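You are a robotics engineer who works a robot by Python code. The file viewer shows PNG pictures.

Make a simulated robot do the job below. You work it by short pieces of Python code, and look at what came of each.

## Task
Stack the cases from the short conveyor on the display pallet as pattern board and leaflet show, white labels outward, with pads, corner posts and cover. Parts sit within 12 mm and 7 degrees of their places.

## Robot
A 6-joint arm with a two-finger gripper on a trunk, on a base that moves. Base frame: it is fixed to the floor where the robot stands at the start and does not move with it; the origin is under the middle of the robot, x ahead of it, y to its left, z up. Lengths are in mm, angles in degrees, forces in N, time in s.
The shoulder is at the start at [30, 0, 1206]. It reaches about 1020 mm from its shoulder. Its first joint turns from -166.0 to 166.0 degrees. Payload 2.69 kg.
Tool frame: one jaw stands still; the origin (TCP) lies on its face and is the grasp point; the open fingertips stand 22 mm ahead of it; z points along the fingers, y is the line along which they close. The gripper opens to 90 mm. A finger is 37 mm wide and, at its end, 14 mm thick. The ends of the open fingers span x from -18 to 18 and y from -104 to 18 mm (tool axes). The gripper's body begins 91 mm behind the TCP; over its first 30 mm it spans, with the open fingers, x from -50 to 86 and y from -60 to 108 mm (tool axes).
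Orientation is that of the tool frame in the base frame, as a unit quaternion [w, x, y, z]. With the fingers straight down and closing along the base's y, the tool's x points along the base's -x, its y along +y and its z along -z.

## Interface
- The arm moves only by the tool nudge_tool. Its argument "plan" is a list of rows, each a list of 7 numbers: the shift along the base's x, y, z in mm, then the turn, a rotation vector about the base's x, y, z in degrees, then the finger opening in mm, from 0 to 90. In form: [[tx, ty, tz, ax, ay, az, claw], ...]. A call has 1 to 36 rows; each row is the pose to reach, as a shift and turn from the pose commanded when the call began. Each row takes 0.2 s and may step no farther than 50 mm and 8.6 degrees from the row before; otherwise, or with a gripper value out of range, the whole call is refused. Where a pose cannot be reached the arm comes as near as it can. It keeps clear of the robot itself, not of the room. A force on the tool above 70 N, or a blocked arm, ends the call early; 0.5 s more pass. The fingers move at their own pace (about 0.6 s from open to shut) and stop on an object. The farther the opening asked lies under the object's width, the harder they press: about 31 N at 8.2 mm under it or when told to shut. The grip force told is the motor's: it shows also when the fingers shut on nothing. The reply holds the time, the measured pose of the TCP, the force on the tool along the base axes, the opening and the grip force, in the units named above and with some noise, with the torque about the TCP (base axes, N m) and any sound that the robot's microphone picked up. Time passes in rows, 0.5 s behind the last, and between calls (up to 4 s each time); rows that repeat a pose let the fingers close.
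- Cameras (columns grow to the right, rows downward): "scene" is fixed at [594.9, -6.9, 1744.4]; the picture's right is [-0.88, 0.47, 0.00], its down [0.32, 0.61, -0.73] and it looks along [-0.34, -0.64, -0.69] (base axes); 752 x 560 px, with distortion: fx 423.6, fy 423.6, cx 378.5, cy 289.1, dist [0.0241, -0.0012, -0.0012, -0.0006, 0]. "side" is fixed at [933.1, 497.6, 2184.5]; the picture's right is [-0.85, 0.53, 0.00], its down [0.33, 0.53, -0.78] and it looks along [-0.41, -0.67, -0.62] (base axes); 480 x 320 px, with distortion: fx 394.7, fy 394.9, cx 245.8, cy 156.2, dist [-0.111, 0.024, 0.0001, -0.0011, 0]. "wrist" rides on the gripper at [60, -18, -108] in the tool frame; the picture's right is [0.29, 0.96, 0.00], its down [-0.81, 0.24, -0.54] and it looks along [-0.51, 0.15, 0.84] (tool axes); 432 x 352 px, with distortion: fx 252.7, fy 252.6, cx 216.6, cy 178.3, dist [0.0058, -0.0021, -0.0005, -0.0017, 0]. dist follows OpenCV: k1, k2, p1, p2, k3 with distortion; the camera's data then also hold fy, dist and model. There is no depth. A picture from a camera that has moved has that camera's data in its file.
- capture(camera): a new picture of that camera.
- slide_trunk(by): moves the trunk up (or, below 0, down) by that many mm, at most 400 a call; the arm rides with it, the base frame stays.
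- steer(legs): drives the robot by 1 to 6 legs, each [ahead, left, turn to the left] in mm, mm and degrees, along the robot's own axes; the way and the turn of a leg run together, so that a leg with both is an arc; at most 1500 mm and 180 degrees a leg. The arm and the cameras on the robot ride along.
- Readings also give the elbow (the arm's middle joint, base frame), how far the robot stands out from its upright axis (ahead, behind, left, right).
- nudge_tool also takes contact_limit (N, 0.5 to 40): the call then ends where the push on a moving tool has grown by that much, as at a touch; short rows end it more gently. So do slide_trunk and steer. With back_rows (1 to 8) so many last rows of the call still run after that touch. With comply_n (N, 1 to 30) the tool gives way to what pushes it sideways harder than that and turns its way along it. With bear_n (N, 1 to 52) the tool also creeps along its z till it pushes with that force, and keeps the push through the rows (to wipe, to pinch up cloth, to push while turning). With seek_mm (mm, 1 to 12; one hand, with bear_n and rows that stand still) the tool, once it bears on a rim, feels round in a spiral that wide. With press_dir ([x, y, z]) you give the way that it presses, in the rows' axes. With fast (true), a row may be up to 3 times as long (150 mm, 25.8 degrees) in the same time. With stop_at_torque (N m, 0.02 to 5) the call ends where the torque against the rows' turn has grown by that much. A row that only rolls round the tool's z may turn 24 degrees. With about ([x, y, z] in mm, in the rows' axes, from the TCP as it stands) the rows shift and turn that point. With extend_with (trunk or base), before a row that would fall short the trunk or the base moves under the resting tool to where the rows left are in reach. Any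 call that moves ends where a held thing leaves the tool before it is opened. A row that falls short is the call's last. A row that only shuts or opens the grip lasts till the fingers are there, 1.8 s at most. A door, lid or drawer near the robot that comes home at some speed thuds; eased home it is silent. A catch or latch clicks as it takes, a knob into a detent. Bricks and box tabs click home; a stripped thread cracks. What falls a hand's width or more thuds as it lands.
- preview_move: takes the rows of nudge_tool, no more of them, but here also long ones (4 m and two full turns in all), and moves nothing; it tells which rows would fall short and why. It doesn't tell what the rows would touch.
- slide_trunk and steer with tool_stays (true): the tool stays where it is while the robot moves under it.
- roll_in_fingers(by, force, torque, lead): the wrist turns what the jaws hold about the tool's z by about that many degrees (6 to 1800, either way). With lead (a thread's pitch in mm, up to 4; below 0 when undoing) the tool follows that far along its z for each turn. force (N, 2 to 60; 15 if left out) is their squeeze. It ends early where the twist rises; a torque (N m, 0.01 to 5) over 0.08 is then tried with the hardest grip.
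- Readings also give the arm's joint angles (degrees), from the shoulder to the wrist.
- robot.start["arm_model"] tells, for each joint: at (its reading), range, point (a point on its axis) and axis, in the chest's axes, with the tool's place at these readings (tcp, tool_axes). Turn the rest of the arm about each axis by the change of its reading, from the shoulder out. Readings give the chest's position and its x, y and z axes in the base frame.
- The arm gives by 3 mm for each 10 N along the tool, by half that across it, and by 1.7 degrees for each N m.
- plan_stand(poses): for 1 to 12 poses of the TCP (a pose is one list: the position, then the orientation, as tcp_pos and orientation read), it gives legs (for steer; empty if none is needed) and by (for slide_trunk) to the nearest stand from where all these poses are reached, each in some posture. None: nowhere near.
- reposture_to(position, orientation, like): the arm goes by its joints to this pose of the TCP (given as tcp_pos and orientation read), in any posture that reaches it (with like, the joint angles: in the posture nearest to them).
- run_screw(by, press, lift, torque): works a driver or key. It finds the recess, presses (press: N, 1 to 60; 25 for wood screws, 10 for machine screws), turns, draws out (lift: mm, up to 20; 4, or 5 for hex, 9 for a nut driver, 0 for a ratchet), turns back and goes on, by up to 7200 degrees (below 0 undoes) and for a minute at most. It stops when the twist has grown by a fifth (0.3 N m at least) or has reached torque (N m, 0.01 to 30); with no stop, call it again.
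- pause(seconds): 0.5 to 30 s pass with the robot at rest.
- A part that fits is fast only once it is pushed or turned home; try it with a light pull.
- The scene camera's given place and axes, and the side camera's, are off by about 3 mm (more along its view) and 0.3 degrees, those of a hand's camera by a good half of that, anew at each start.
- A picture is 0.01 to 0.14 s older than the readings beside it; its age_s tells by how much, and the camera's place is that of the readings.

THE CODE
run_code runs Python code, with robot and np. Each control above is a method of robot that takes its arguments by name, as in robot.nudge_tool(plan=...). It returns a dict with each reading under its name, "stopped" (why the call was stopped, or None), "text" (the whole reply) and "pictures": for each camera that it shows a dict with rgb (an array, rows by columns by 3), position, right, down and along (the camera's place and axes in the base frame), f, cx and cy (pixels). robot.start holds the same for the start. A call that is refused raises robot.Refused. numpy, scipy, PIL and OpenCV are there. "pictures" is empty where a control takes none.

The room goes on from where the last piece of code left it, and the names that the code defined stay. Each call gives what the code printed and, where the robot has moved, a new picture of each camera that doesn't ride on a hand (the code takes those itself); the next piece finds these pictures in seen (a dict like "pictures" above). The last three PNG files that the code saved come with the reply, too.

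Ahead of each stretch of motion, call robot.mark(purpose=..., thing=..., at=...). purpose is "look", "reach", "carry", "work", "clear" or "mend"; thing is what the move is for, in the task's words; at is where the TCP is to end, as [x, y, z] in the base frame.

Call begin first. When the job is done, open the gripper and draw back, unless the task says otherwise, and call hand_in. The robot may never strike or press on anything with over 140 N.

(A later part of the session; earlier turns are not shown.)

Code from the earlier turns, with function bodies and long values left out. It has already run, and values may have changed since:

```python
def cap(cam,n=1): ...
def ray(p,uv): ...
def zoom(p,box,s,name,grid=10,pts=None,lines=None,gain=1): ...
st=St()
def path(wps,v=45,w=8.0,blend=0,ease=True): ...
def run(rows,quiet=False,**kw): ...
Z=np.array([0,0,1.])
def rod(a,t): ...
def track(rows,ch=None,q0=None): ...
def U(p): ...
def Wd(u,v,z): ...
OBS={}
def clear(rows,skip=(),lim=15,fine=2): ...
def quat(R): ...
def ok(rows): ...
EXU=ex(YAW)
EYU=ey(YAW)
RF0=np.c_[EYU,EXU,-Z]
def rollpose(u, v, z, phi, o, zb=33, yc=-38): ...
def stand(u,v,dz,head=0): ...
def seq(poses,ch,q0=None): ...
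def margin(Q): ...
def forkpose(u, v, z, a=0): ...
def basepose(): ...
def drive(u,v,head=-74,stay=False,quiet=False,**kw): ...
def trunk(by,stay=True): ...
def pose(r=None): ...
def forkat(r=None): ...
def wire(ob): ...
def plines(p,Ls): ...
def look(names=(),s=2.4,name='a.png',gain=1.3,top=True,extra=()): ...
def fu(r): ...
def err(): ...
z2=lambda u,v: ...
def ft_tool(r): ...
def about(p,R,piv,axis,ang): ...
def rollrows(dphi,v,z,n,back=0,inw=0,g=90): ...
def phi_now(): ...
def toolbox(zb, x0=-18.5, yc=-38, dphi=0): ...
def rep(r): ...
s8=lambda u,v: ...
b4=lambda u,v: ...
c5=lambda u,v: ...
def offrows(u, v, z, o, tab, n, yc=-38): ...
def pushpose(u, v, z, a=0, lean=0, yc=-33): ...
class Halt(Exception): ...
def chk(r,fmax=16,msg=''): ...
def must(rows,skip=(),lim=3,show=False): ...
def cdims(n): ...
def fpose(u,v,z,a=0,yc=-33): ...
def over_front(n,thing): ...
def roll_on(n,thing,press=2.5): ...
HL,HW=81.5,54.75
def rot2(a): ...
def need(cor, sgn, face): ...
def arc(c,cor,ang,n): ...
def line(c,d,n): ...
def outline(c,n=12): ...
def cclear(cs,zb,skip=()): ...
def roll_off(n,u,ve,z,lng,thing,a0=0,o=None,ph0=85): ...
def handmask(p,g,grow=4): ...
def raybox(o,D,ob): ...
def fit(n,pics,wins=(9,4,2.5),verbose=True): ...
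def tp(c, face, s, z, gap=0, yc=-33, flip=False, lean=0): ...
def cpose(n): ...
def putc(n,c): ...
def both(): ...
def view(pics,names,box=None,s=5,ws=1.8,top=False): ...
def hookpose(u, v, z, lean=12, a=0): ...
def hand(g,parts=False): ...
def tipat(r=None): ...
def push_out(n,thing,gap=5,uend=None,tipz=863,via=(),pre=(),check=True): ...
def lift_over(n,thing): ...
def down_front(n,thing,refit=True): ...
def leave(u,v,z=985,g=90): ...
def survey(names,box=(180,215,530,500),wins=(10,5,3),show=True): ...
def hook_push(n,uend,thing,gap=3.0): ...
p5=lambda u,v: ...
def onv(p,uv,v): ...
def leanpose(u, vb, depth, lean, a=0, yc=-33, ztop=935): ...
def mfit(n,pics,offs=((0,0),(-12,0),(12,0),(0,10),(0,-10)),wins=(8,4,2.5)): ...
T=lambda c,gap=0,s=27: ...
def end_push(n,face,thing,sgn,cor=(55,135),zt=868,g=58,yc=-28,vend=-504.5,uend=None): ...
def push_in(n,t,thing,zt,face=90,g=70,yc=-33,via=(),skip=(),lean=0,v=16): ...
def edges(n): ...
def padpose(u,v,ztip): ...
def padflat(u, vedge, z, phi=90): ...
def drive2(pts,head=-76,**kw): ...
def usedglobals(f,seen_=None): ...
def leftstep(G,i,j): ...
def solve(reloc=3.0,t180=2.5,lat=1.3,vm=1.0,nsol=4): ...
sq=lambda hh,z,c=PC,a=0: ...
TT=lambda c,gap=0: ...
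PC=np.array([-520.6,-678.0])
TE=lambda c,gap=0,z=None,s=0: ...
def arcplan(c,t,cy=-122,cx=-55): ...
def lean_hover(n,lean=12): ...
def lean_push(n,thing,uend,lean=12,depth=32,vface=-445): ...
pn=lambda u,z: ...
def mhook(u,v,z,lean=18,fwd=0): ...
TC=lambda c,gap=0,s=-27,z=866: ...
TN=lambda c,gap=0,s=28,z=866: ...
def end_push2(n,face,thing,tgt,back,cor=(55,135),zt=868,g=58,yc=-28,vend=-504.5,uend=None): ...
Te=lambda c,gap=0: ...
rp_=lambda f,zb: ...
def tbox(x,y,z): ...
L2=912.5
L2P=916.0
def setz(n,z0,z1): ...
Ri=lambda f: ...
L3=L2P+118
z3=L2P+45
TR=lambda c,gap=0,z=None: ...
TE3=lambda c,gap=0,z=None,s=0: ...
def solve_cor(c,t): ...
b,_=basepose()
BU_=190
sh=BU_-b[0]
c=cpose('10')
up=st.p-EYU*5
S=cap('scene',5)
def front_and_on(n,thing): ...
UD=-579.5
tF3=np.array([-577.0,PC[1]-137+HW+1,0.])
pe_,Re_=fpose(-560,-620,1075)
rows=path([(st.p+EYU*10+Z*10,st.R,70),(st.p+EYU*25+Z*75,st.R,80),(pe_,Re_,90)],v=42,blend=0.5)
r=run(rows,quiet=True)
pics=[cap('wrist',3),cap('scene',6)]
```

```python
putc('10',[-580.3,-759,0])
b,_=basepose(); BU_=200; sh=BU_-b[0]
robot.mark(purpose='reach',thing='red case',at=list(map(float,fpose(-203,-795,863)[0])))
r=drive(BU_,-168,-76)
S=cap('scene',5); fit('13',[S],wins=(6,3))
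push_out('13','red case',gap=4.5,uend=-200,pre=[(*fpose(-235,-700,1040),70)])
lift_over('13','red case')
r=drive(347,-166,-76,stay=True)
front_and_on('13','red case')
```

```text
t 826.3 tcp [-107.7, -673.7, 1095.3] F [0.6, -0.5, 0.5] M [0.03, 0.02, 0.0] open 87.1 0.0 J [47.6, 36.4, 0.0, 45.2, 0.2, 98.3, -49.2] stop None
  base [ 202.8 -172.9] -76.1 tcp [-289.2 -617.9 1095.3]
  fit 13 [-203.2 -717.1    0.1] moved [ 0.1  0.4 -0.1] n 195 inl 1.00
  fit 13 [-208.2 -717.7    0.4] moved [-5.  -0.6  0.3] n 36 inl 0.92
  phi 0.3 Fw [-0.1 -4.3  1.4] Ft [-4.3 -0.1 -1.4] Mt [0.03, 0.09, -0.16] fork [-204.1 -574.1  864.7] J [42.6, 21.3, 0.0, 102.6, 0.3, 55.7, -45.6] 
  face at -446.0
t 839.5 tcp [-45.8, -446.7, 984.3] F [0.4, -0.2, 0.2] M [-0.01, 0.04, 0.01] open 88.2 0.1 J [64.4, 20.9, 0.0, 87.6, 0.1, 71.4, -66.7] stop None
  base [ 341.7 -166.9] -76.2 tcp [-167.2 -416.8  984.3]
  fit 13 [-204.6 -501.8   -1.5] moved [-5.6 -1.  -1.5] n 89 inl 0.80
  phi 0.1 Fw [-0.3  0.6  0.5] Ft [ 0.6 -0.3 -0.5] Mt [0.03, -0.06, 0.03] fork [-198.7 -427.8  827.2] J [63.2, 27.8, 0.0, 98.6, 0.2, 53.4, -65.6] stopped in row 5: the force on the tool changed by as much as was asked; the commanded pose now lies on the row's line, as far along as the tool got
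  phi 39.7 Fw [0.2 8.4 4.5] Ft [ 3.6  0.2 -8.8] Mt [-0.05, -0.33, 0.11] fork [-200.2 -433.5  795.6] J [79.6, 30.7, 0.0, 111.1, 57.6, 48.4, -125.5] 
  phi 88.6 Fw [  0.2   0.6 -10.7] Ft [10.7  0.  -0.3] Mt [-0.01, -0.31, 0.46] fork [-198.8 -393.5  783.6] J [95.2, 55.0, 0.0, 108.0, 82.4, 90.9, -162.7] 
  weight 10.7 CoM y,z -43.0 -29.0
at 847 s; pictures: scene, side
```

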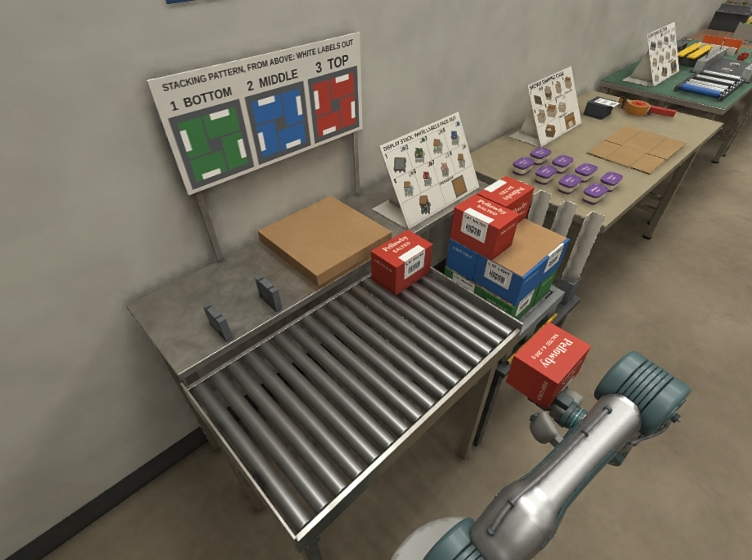

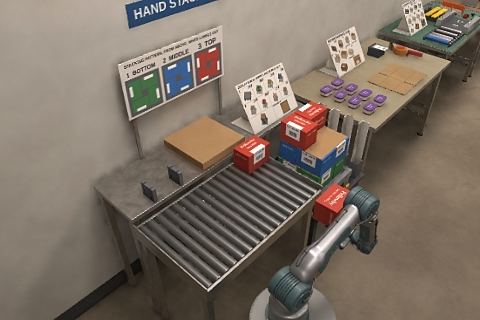

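```python
robot.mark(purpose='carry',thing='red case',at=list(map(float,rollpose(-464,-541,914.5,0,24,29)[0])))
r=drive(84,-168,-76); rep(r)
W=cap('wrist',3); zoom(W,(0,130,260,330),4,'a.png',20,gain=2)
```

```text
t 856.0 tcp [-293.0, -469.5, 784.1] F [-0.5, -0.8, -11.2] M [-0.23, -0.54, 0.0] open 88.0 0.0 J [95.1, 55.0, 0.0, 108.1, 82.4, 90.9, -162.7] stop None
  base [  92.6 -170.3] -76.2 tcp [-411.1 -370.6  784.1]
  phi 88.7 Fw [ -0.7  -0.6 -11.2] Ft [11.2 -0.8  0.9] Mt [-0.02, -0.37, 0.45] fork [-449.  -392.6  783.1] J [95.1, 55.0, 0.0, 108.1, 82.4, 90.9, -162.7]
at 856 s; pictures: scene, side, a.png
```

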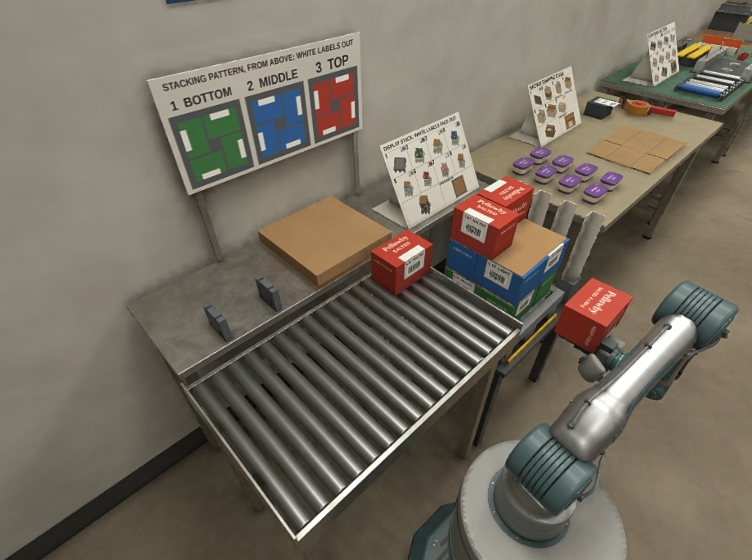

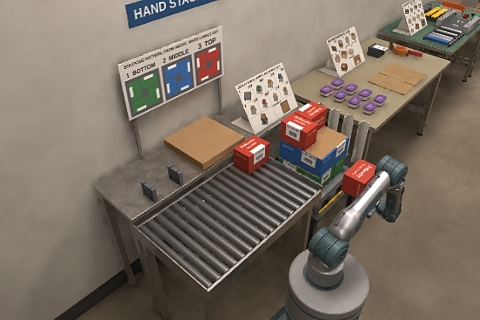

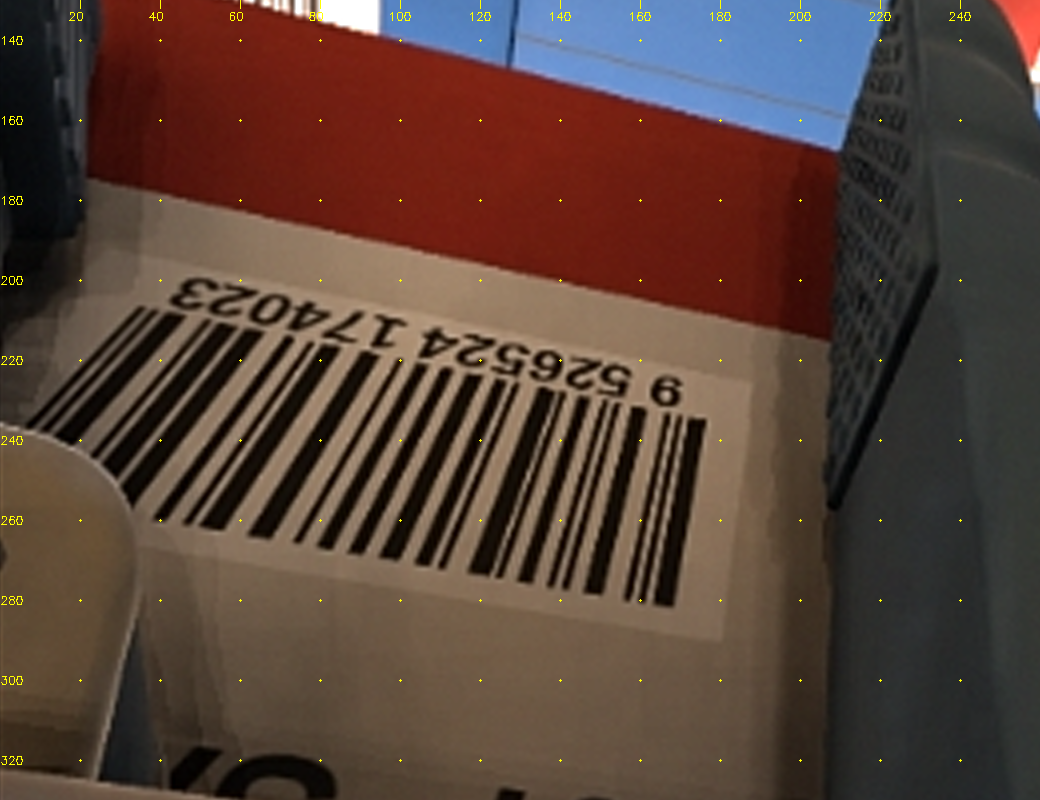

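```python
p,R=pose()
def on_fork(px):
    o=R.T@(W['position']-p); d=R.T@ray(W,px)[0]; return o+d*(-18.5-o[0])/d[0]
yb=(on_fork((33.5,207))[1]+on_fork((176.5,235))[1])/2; print('barcode y',yb)
UD=-463.8-(yb+38)+1
roll_off('13',UD,-541,914.5,True,'red case'); setz('13',L2P,L3)
W=cap('wrist',3); c=cpose('13'); putc('13',[c[0]+yb+38-0.5,c[1],0]); print(cpose('13')); view([W],['13'],ws=2.2)
```

```text
barcode y -39.37165062164455
  joints (10, 6, 53, 0)
  phi 43.4 Fw [ 2.9  8.1 -5.2] Ft [ 9.5  2.8 -1.8] Mt [0.01, 0.1, 0.41] fork [-460.6 -503.5  892.1] J [73.8, 25.5, 0.0, 103.7, 55.6, 54.0, -111.1] 
  phi 0.3 Fw [0.  0.1 1.3] Ft [ 0.1  0.  -1.3] Mt [0.05, -0.01, -0.0] fork [-460.6 -500.   923.4] J [57.3, 28.1, 0.0, 82.2, 0.2, 69.3, -59.6] 
  case at [-460.6 -572.7  971. ]
[-462.5 -572.7    0. ]
at 862 s; pictures: scene, side, a.png
```

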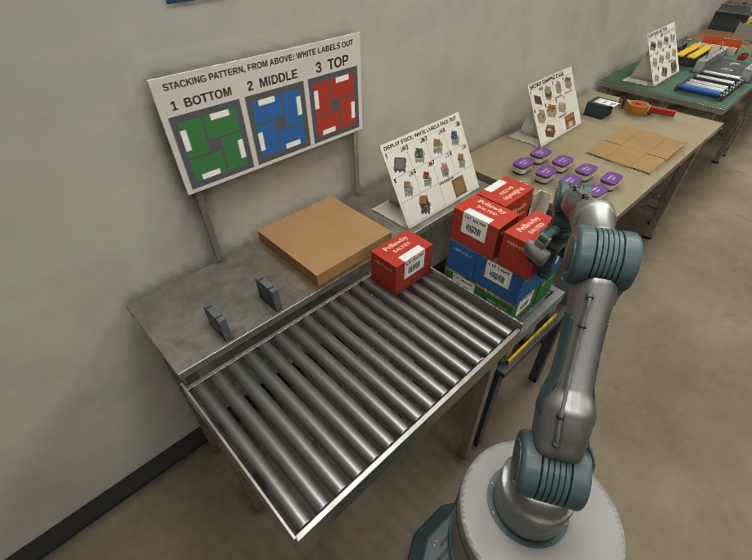

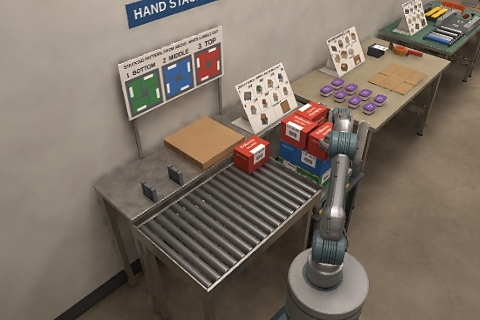

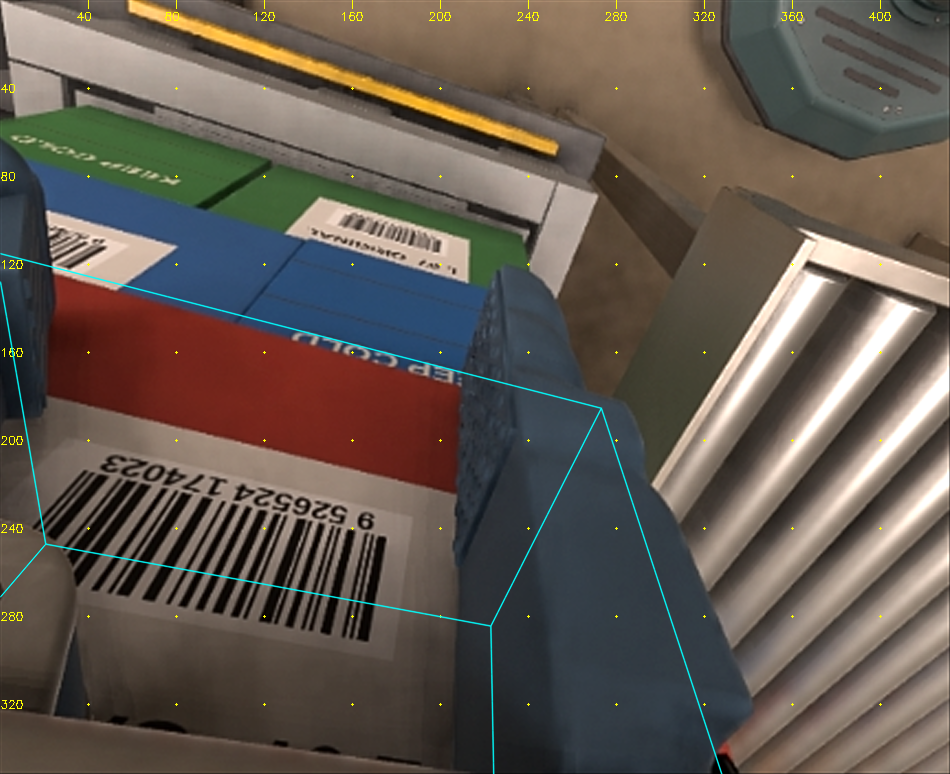

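```python
print('barcode',(onv(W,(37,214),-522)[0]+onv(W,(175.5,244),-522)[0])/2)
try: push_in('13',[-464.0,-593.6,0],'red case',z3,v=14,skip=['02'])
except Halt as e_: print('halt',e_); putc('13',[-464.0,-593.6,0])
pe_,Re_=fpose(-470,-510,1082)
robot.mark(purpose='clear',thing='red case',at=list(map(float,pe_)))
rows=path([(st.p+EYU*10+Z*10,st.R,70),(st.p+EYU*14+Z*78,st.R,80),(pe_,Re_,90)],v=42,blend=0.5); must(rows,lim=0.5); r=run(rows,quiet=True); chk(r,4)
pics=[cap('wrist',3),cap('scene',6)]; view(pics,['13','10','02'],ws=2.3,top=True)
```

```text
barcode -463.1263435520343
  case clear {'02': 1.4}
  phi -0.1 Fw [0.1 5.6 0.8] Ft [ 5.6  0.1 -0.8] Mt [-0.11, -0.13, 0.15] fork [-468.7 -520.3  959.8] J [55.9, 30.1, 0.0, 73.2, 0.1, 76.9, -58.0]
at 865 s; pictures: scene, side, a.png
```

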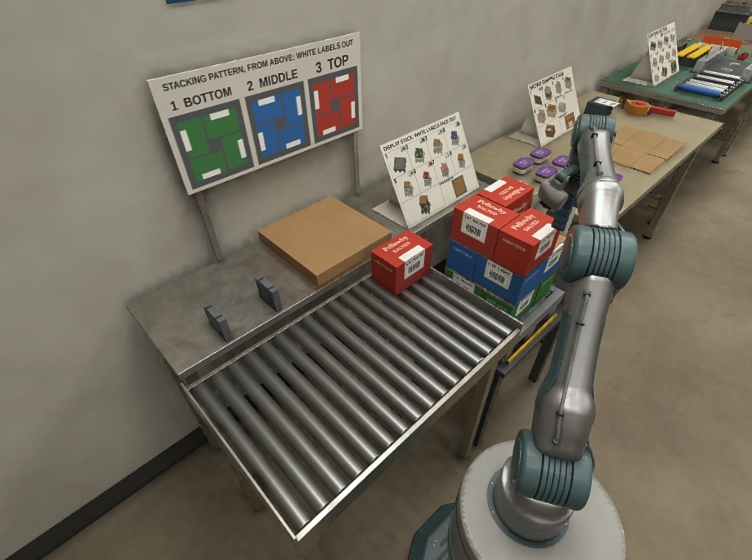

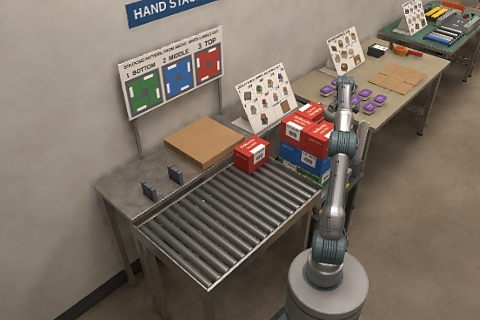

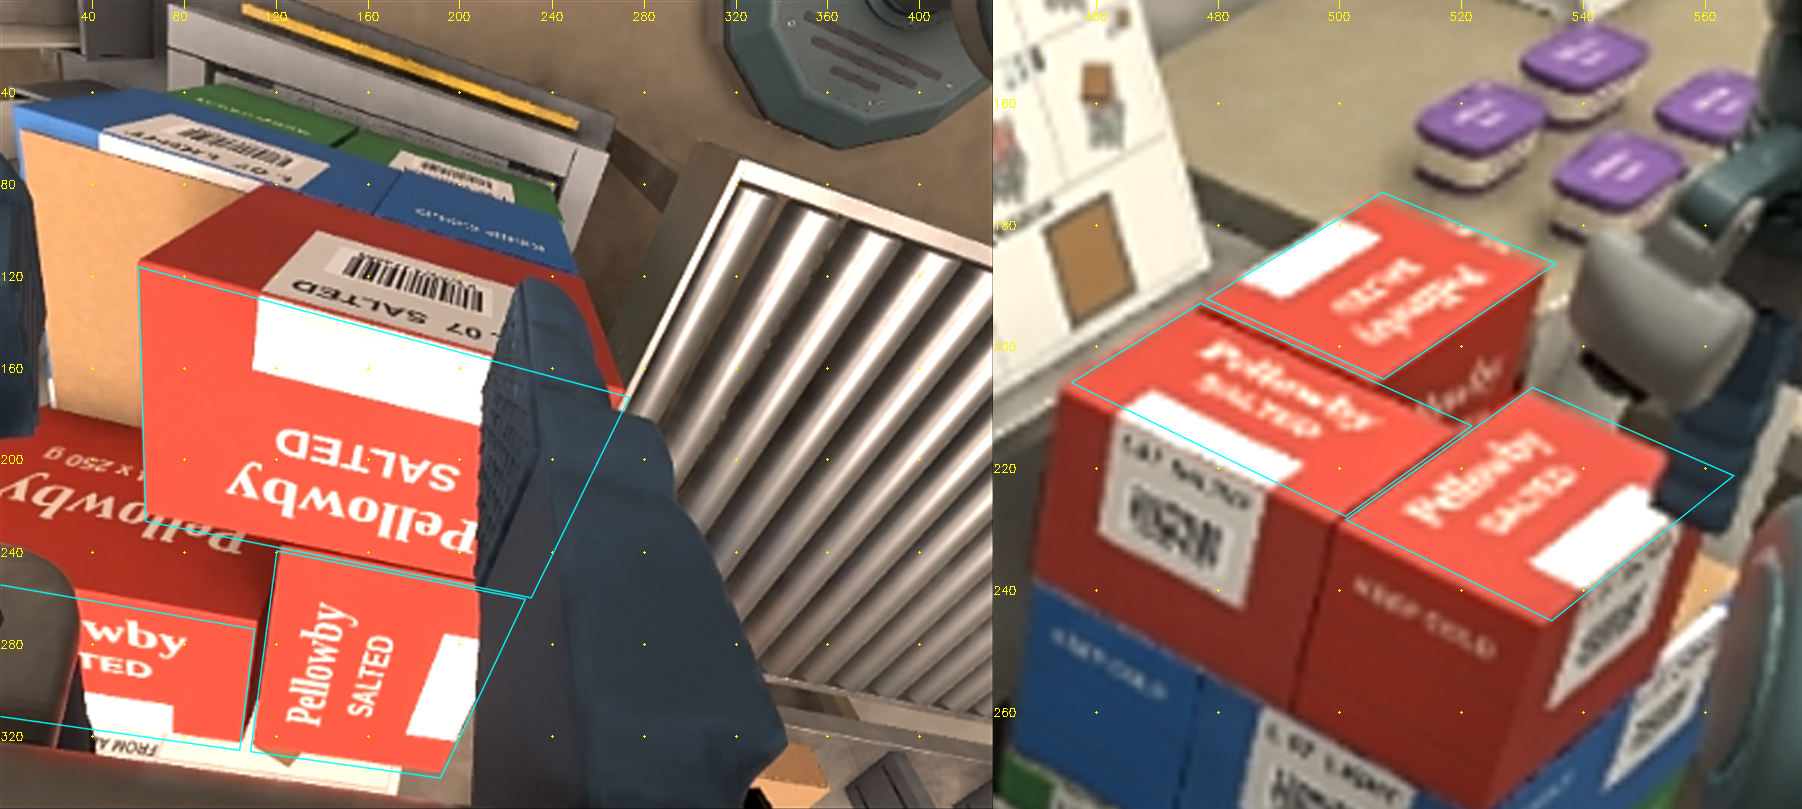

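```python
import inspect
from PIL import Image
s=cap('scene',3); d=cap('side',3)
Image.fromarray(s['rgb'].astype(np.uint8)).resize((1504,1120),Image.LANCZOS).save('a.png')
Image.fromarray(d['rgb'].astype(np.uint8)).resize((1440,960),Image.LANCZOS).save('b.png')
for k,v in OBS.items(): print(k,v)
print(st.last['text'])
```

```text
21 (array([-210.4, -871.9,  878.5]), array([81.5, 54.5, 56.5]), np.float64(-0.16750265494861255))
conv (array([  99., -717.,  791.]), array([401., 248.,  31.]), 0)
endstop (array([-295. , -715.5,  798. ]), array([  5. , 246.5,  38. ]), 0)
table (array([ -178.5, -1147. ,   839. ]), array([662.5, 183. ,  19. ]), 0)
plate (array([-565. , -680. ,  548.5]), array([265. , 210. ,  28.5]), 0)
pallet (array([-519. , -682.5,  616. ]), array([180. , 180.5,  56. ]), 0)
posts (array([-766.5, -685. ,  785. ]), array([ 48.5, 200. , 225. ]), 0)
00 (array([-579.8, -759.2,  731.2]), array([81.5, 54.5, 59.2]), 0)
03 (array([-436.7, -732.5,  731.2]), array([81.5, 54.5, 59.2]), -90)
11 (array([-464.1, -597.7,  731.2]), array([81.5, 54.5, 59.2]), np.float64(0.2152416064848706))
peg1 (array([ 184. , -990.5,  899. ]), array([12. , 11.5, 41. ]), 0)
peg2 (array([ 344. , -990.5,  899. ]), array([12. , 11.5, 41. ]), 0)
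cover (array([ -126.5, -1154. ,   876.5]), array([163.5, 166. ,  18.5]), 0)
22 (array([-604.7, -624.2,  731.2]), array([81.5, 54.5, 59.2]), np.float64(90.20091906800548))
pad1 (array([-518.1, -680. ,  792.3]), array([135.5, 135.5,   1.8]), 0.0)
01 (array([-604. , -732. ,  853.2]), array([81.5, 54.5, 59.2]), np.float64(88.72152291876264))
20 (array([-466. , -758.2,  853.2]), array([81.5, 54.5, 59.2]), 0)
12 (array([-577.2, -594.3,  853.2]), array([81.5, 54.5, 59.2]), 0.2)
23 (array([-439.4, -620.3,  853.2]), array([81.5, 54.5, 59.2]), -90)
pad2 (array([-522. , -682. ,  914.2]), array([135.5, 135.5,   1.8]), 0.3)
02 (array([-438.9, -731.5,  975. ]), array([81.5, 54.5, 59. ]), -89.7)
10 (array([-580.3, -759. ,  975. ]), array([81.5, 54.5, 59. ]), 0)
13 (array([-464. , -593.6,  975. ]), array([81.5, 54.5, 59. ]), 0)
time: 864.8
tcp_pos: [-280.8, -613.3, 1102.4]
orientation: [-0.002, 0.602, 0.798, 0.002]
force: [-0.2, 0.2, -0.3]
ft_torque: [0.01, 0.01, 0.01]
opening: 90.0
grip_force: 0.1
joint angles: [57.0, 30.8, 0.0, 53.6, -0.1, 95.6, -59.3]
elbow: [-27.9, -340.7, 1264.7]
joints allow a turn about the tool's z of: [230.0, -110.0]
trunk travel left (down, up): [-8.0, 532.0]
robot x, y, heading: [136.1, -138.1, -76.2]
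stands out: [425.0, 270.0, 270.0, 622.0]
chest position: [131.9, -137.5, 938.5]
chest axes: [[0.2362, -0.9717, -0.002], [0.9717, 0.2362, 0.0024], [-0.0019, -0.0025, 1.0]]
at 865 s; pictures: a.png, b.png
```

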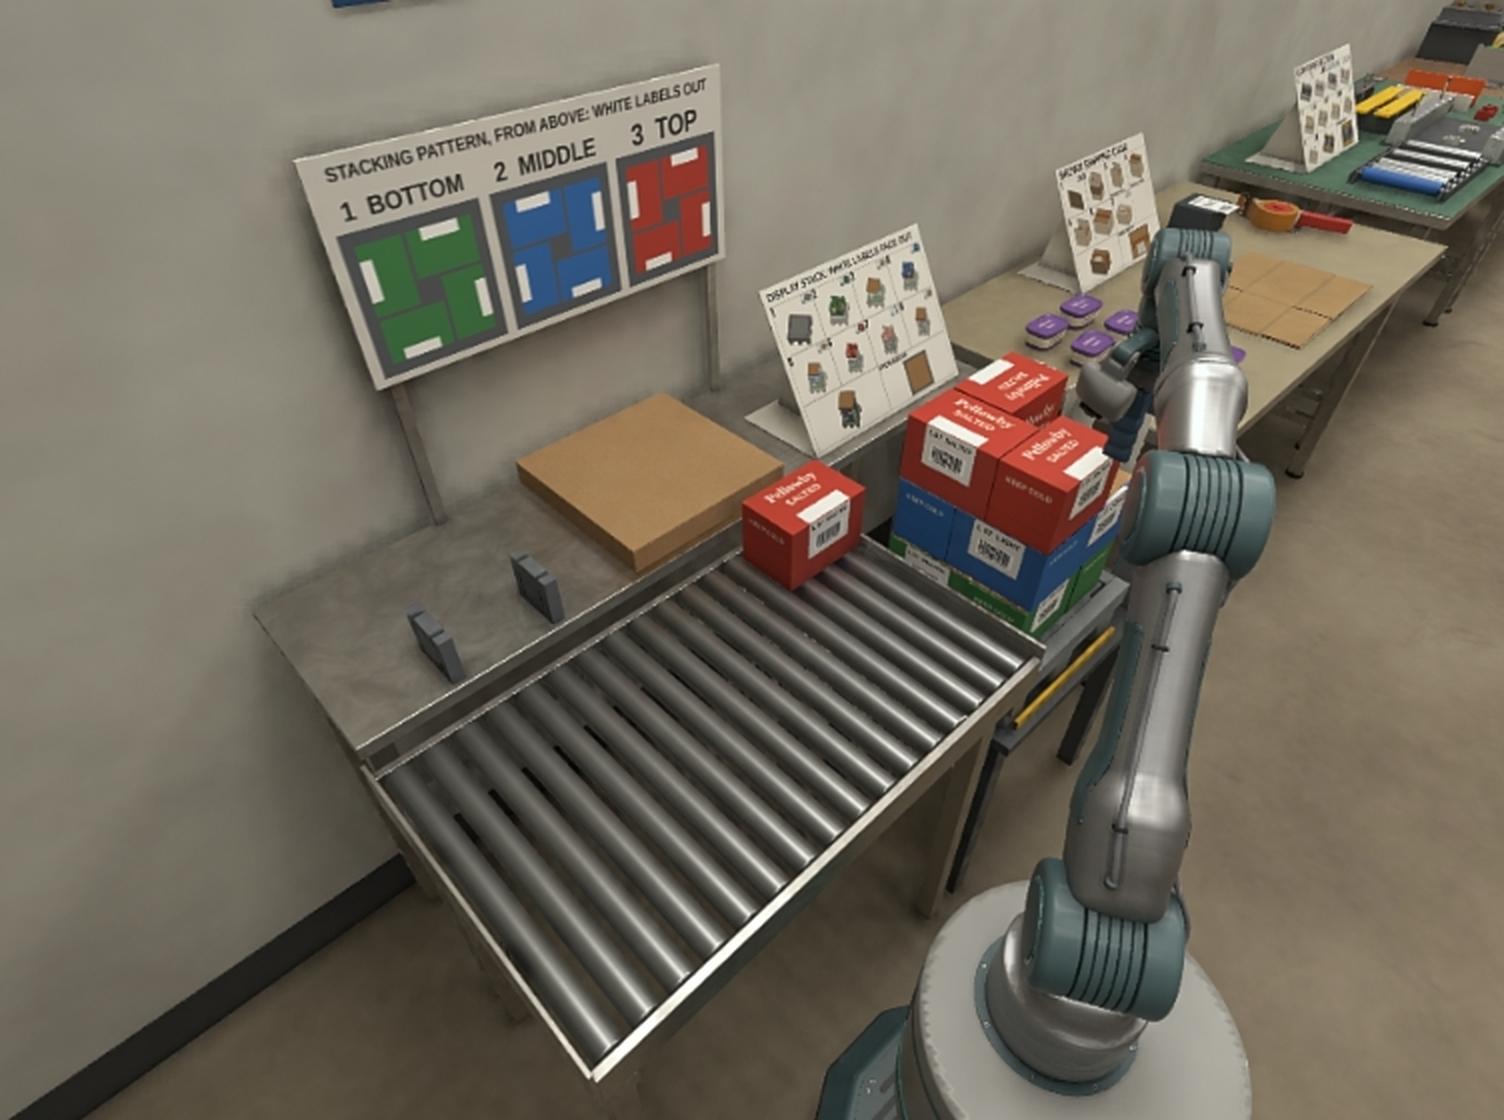

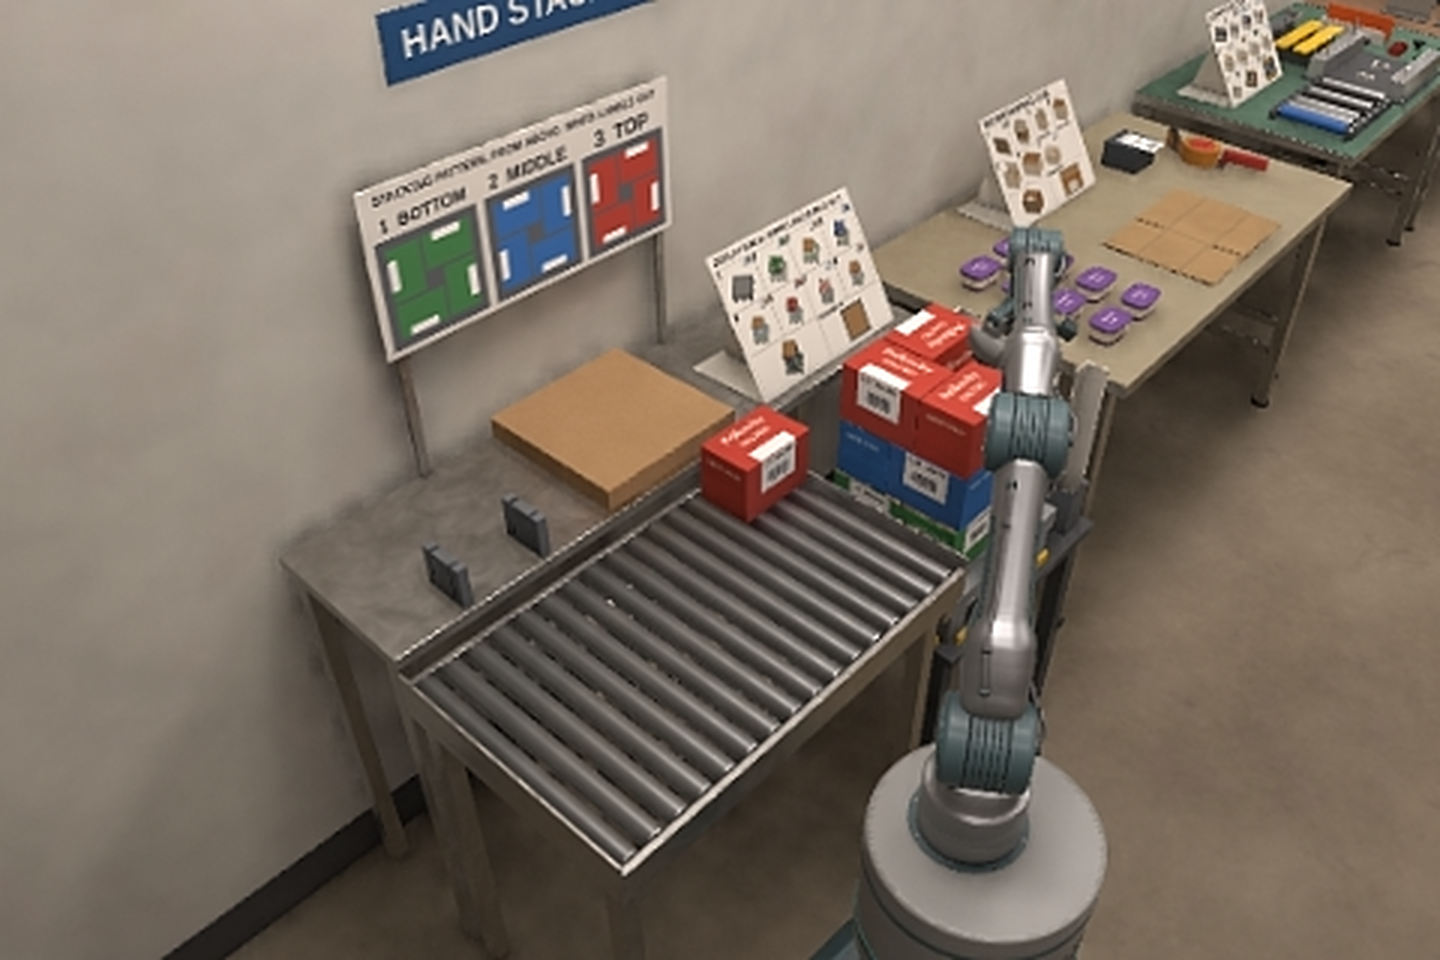

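```python
n='21'; u,v,a,hd,lng=cdims(n)
ph,Rl=leanpose(u+22,v-hd-6,-14,12,a=a)
via=Wd(-300,-640,1100)
rows=path([(via,Rl,80),(ph+Z*70+EYU*20,Rl,70),(ph,Rl,70)],v=44,blend=1.0)
print(len(rows),ok(rows),clear(rows,lim=30)); print(margin(track(rows)))
pa,_=leanpose(u+22,v-hd-3,32,12,a=a)
c1=np.array([u+32,v+105,0.])
pb,Rb,_=TC(c1,0,22)
r2=rows+[(pa,Rl,70),(pa+(pb-pa)*.5,rod(-EXU,np.radians(6))@RF0,70),(pb,Rb,70)]
s=arc(c1,(-103,33),46,10); r3=[TC(x,0,22) for x in s]
print(clear(r2+r3,skip=[n],lim=30),cclear(s,822,skip=[n]),margin(track(r2+r3)),s[-1])
```

```text
15 would fall short: row 13, 14 (row 13: the arm is stretched; short by 22.0 mm and 0.0 degrees; the last pose is in reach with the trunk moved by 50.0 mm; with extend_with the robot looks for a place from which the rows are in reach) {('21', 'F'): (14.8, 14), ('21', 'M'): (15.7, 14)}
(-5, 3, 79, 5)
{('cover', 'F'): (22.2, 15), ('cover', 'M'): (23.3, 15)} {'endstop': 7.9} (-5, 3, 57, 5) [-186.1 -682.8   46. ]
at 865 s; pictures: scene, side
```

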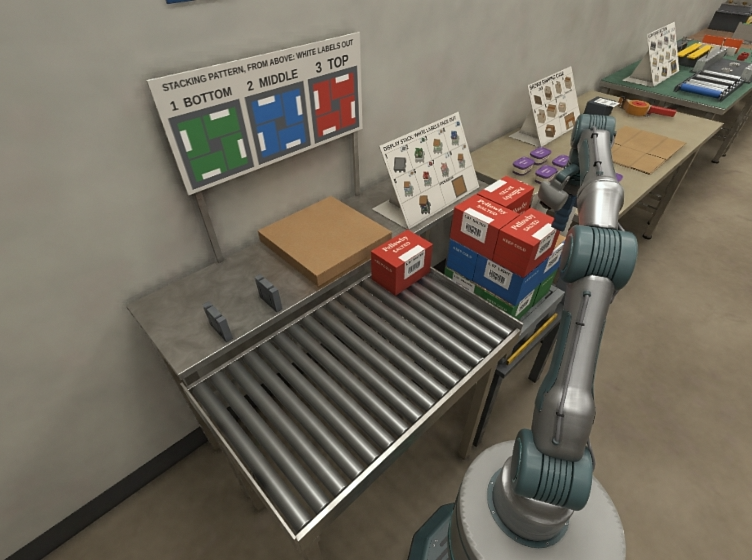

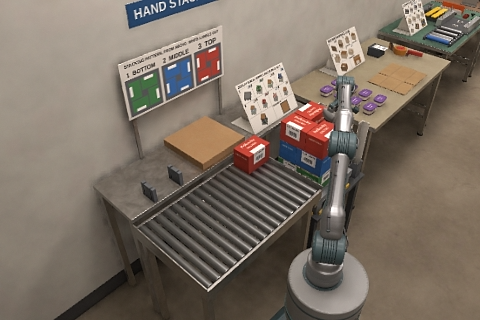

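```python
print(U(ph),need((-103,33),1,270))
for lean in (12,14,15):
    ph,Rl=leanpose(u+22,v-hd-6,-14,lean,a=a); pa,_=leanpose(u+22,v-hd-3,32,lean,a=a)
    rows=path([(Wd(-290,-600,1095),Rl,80),(ph+Z*22+EYU*110,Rl,70),(ph,Rl,70),(pa,Rl,70)],v=44,blend=1.0)
    print(lean,len(rows),ok(rows)[:150],clear(rows,lim=20)); t=track(rows); print(margin(t),t[-4:].round(1))
```

```text
[-155.4 -944.4  974.3] (11, 59)
12 16 every row is in reach {('21', 'F'): (-0.2, 14), ('21', 'M'): (-0.9, 14)}
(21, 5, 69, 0) [[ 18.5  45.4   0.   47.3   4.4  76.  -21.3   0. ]
 [ 17.5  54.3   0.   32.7   4.1  81.6 -19.9   0. ]
 [ 17.   60.8   0.   23.7   4.   84.  -19.2   0. ]
 [ 16.9  60.5   0.   26.5   4.   81.5 -19.3   0. ]]
14 16 every row is in reach {('21', 'F'): (0.0, 14), ('21', 'M'): (-0.8, 14)}
(21, 5, 66, 0) [[ 18.7  43.3   0.   51.2   5.2  72.3 -21.9   0. ]
 [ 17.7  51.3   0.   38.7   4.9  76.7 -20.5   0. ]
 [ 17.2  56.8   0.   31.9   4.7  78.  -19.8   0. ]
 [ 17.1  57.1   0.   33.4   4.8  76.2 -19.9   0. ]]
15 16 every row is in reach {('21', 'F'): (0.1, 14), ('21', 'M'): (-0.7, 14)}
(21, 5, 65, 0) [[ 18.9  42.4   0.   53.1   5.7  70.5 -22.3   0. ]
 [ 17.9  50.1   0.   41.3   5.3  74.5 -20.8   0. ]
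 [ 17.3  55.3   0.   35.    5.1  75.5 -20.2   0. ]
 [ 17.3  55.8   0.   36.1   5.2  73.9 -20.2   0. ]]
at 865 s; pictures: scene, side
```

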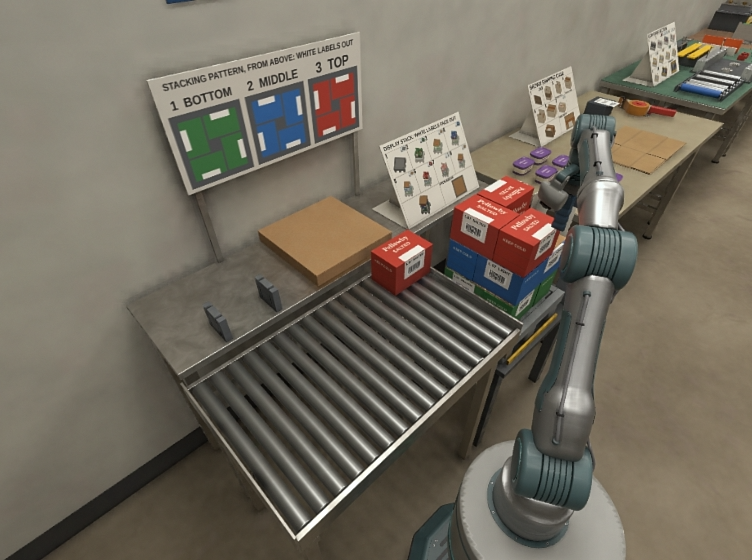

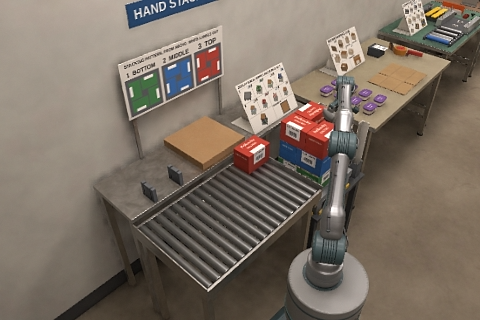

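```python
ph,Rl=leanpose(u+25,v-hd-6,-14,14,a=a)
robot.mark(purpose='reach',thing='red case',at=list(map(float,ph)))
rows=path([(Wd(-290,-600,1095),Rl,80),(ph+Z*18+EYU*100,Rl,70),(ph,Rl,70)],v=44,blend=1.0); must(rows,lim=3,show=True)
r=run(rows,quiet=True); chk(r,4); print(U(err()))
w=cap('wrist',3); sc=cap('scene',4); x0=cpose(n); x=fit(n,[w],wins=(6,3)); view([w,sc],[n],ws=2)
```

```text
clear {('21', 'F'): (14.6, 14), ('21', 'M'): (15.5, 14)}
[0.9 0.8 0.4]
  fit 21 [-213.7 -871.5   -0.2] moved [-3.3  0.5  0. ] n 30 inl 0.97
at 869 s; pictures: scene, side, a.png
```

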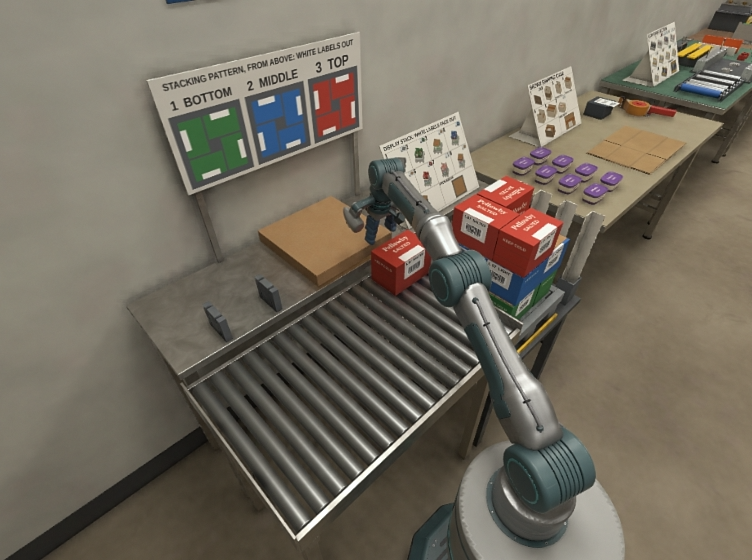

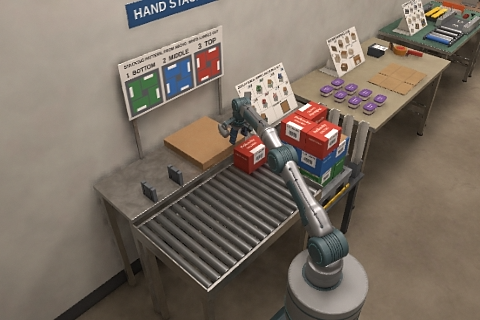

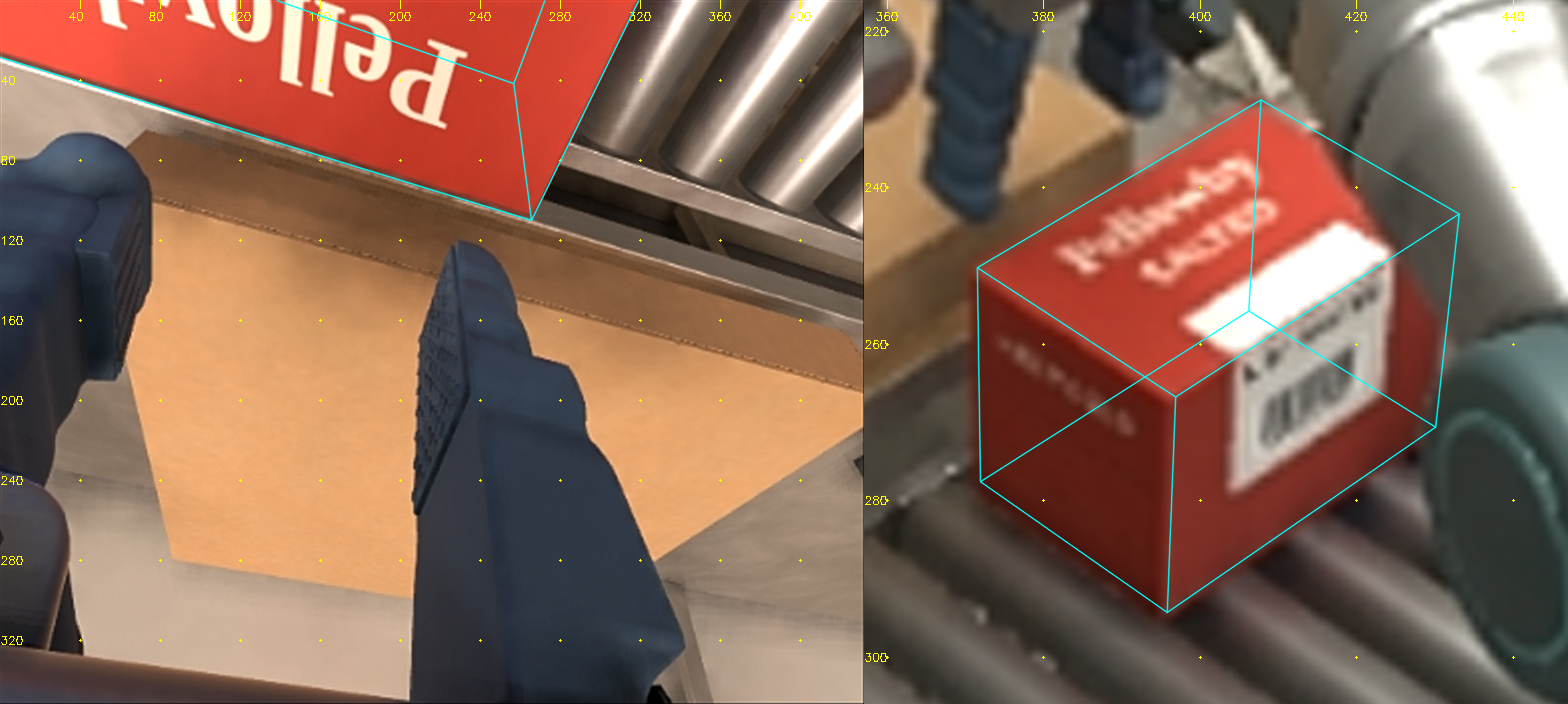

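```python
W_cov2=w
putc(n,[-211.5,-871.5,0]); u,v,a,hd,lng=cdims(n)
pa,Rl=leanpose(u+25,v-hd-4.5,32,14,a=0)
rows=path([(pa,Rl,70)],v=24); must(rows,lim=1,show=True); r=run(rows,quiet=True); chk(r,3,'dip')
c1=np.array([u+33,v+112,0.])
pb,Rb,_=TC(c1,0,25)
# keep the fork's side on the top back edge while it comes upright
wps=[]
for f in (0.25,0.5,0.75,1.0):
    c=cpose(n)+(c1-cpose(n))*f
    wps.append((*leanpose(c[0]+25,c[1]-hd+(3.5 if f<1 else 3.5)*(1-f),32+(69-32)*f,14*(1-f)),70))
print(U(wps[-1][0]),U(pb))
robot.mark(purpose='carry',thing='red case',at=list(map(float,wps[-1][0])))
rows=path(wps,v=18); must(rows,skip=[n],lim=2,show=True)
r=run(rows,quiet=True); rep(r); chk(r,10,'pull'); putc(n,c1)
pics=both(); x=fit(n,pics,wins=(8,4)); view(pics,[n])
```

```text
clear {('21', 'F'): (6.4, 3), ('21', 'M'): (6.1, 3)}
[-120.5 -833.8  888. ] [-120.5 -833.8  888. ]
  clear {}
  phi 5.3 Fw [-0.6  0.5  3.1] Ft [ 0.2 -0.6 -3.1] Mt [-0.01, 0.03, 0.01] fork [-171.5 -883.4  887.9] J [16.2, 45.9, 0.0, 56.9, 1.3, 72.0, -19.4] stopped in row 7: the force on the tool passed its limit at 90 N (the readings are from after the stop); the commanded pose is now the measured one
  phi 5.3 Fw [-0.6  0.5  3.1] Ft [ 0.2 -0.6 -3.1] Mt [-0.01, 0.03, 0.01] fork [-171.5 -883.4  887.9] J [16.2, 45.9, 0.0, 56.9, 1.3, 72.0, -19.4] stopped in row 7: the force on the tool passed its limit at 90 N (the readings are from after the stop); the commanded pose is now the measured one
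stopped in row 7: the force on the tool passed its limit at 90 N (the readings are from after the stop); the commanded pose is now the measured one
Traceback (most recent call last):
  File "code211", line 15, in <module>
    r=run(rows,quiet=True); rep(r); chk(r,10,'pull'); putc(n,c1)
                                    ~~~^^^^^^^^^^^^^
  File "code52", line 4, in chk
    if r['stopped'] or np.linalg.norm(r['force'])>fmax: rep(r); print(r['stopped']); raise Halt(msg)
                                                                                     ^^^^^^^^^^^^^^^
Halt: pull
at 872 s; hardest force stop 90 N; pictures: scene, side
```

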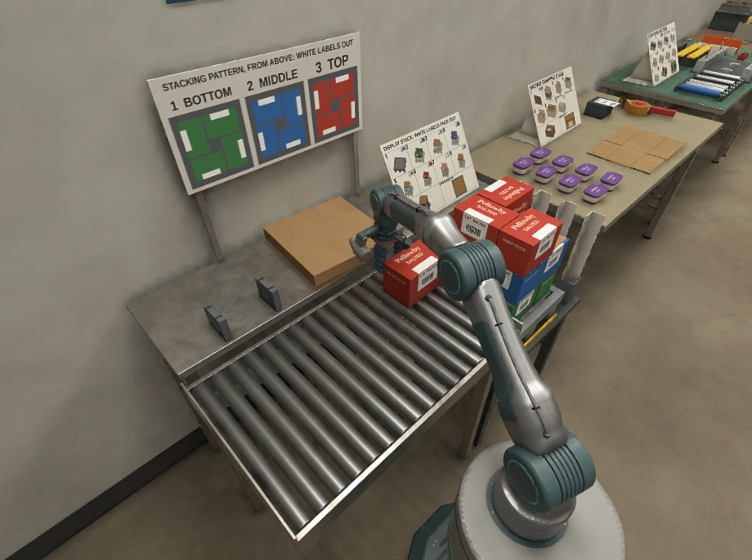

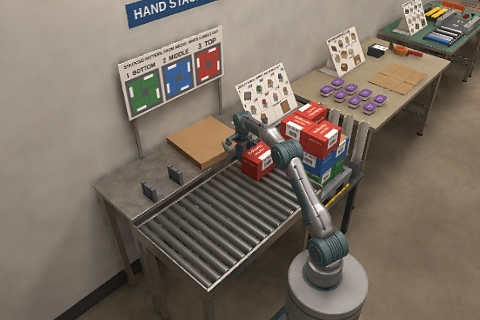

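```python
print(r['text'])
w=cap('wrist',3); s2=cap('scene',4); d2=cap('side',4)
zoom(s2,(240,170,480,330),4,'t1.png',20,gain=1.2); zoom(sc,(240,170,480,330),4,'t2.png',20,gain=1.2)
Image.fromarray(np.vstack([np.array(Image.open('t2.png')),np.array(Image.open('t1.png'))])).save('b.png')
zoom(w,(0,0,432,352),2.5,'a.png',40,gain=1.2)
import os; os.remove('t1.png'); os.remove('t2.png')
for x in rows: print(U(x[0]).round(1), U(x[0]+x[1]@np.array([0,-33,22])).round(1))
```

```text
time: 872.0
tcp_pos: [114.7, -883.7, 909.5]
orientation: [0.034, 0.598, 0.8, -0.031]
force: [-0.7, 0.3, 3.1]
ft_torque: [0.03, 0.0, -0.01]
opening: 69.4
grip_force: 0.1
joint angles: [16.2, 45.9, 0.0, 56.9, 1.3, 72.0, -19.4]
elbow: [127.9, -485.6, 1194.4]
joints allow a turn about the tool's z of: [190.0, -150.0]
trunk travel left (down, up): [-8.0, 532.0]
robot x, y, heading: [136.1, -138.0, -76.2]
stands out: [771.0, 270.0, 270.0, 283.0]
chest position: [134.2, -139.5, 940.0]
chest axes: [[0.2361, -0.9717, -0.0036], [0.9717, 0.2361, 0.0009], [0.0, -0.0037, 1.0]]
stops so far: 1, the hardest at 90 N
stopped in row 7: the force on the tool passed its limit at 90 N (the readings are from after the stop); the commanded pose is now the measured one
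[-152.2 -946.9  928.4] [-185.2 -952.   907. ]
[-148.6 -932.2  923.9] [-181.6 -936.8  902.4]
[-144.6 -916.1  918.7] [-177.6 -920.   897.1]
[-139.8 -900.4  912.6] [-172.8 -903.6  890.9]
[-135.1 -884.8  906.6] [-168.1 -887.1  884.8]
[-130.5 -869.   900.7] [-163.5 -870.7  878.8]
[-126.  -853.2  895. ] [-159.  -854.1  873. ]
[-121.9 -838.9  889.8] [-154.9 -839.1  867.8]
[-120.5 -833.8  888. ] [-153.5 -833.8  866. ]
at 872 s; pictures: b.png, a.png
```

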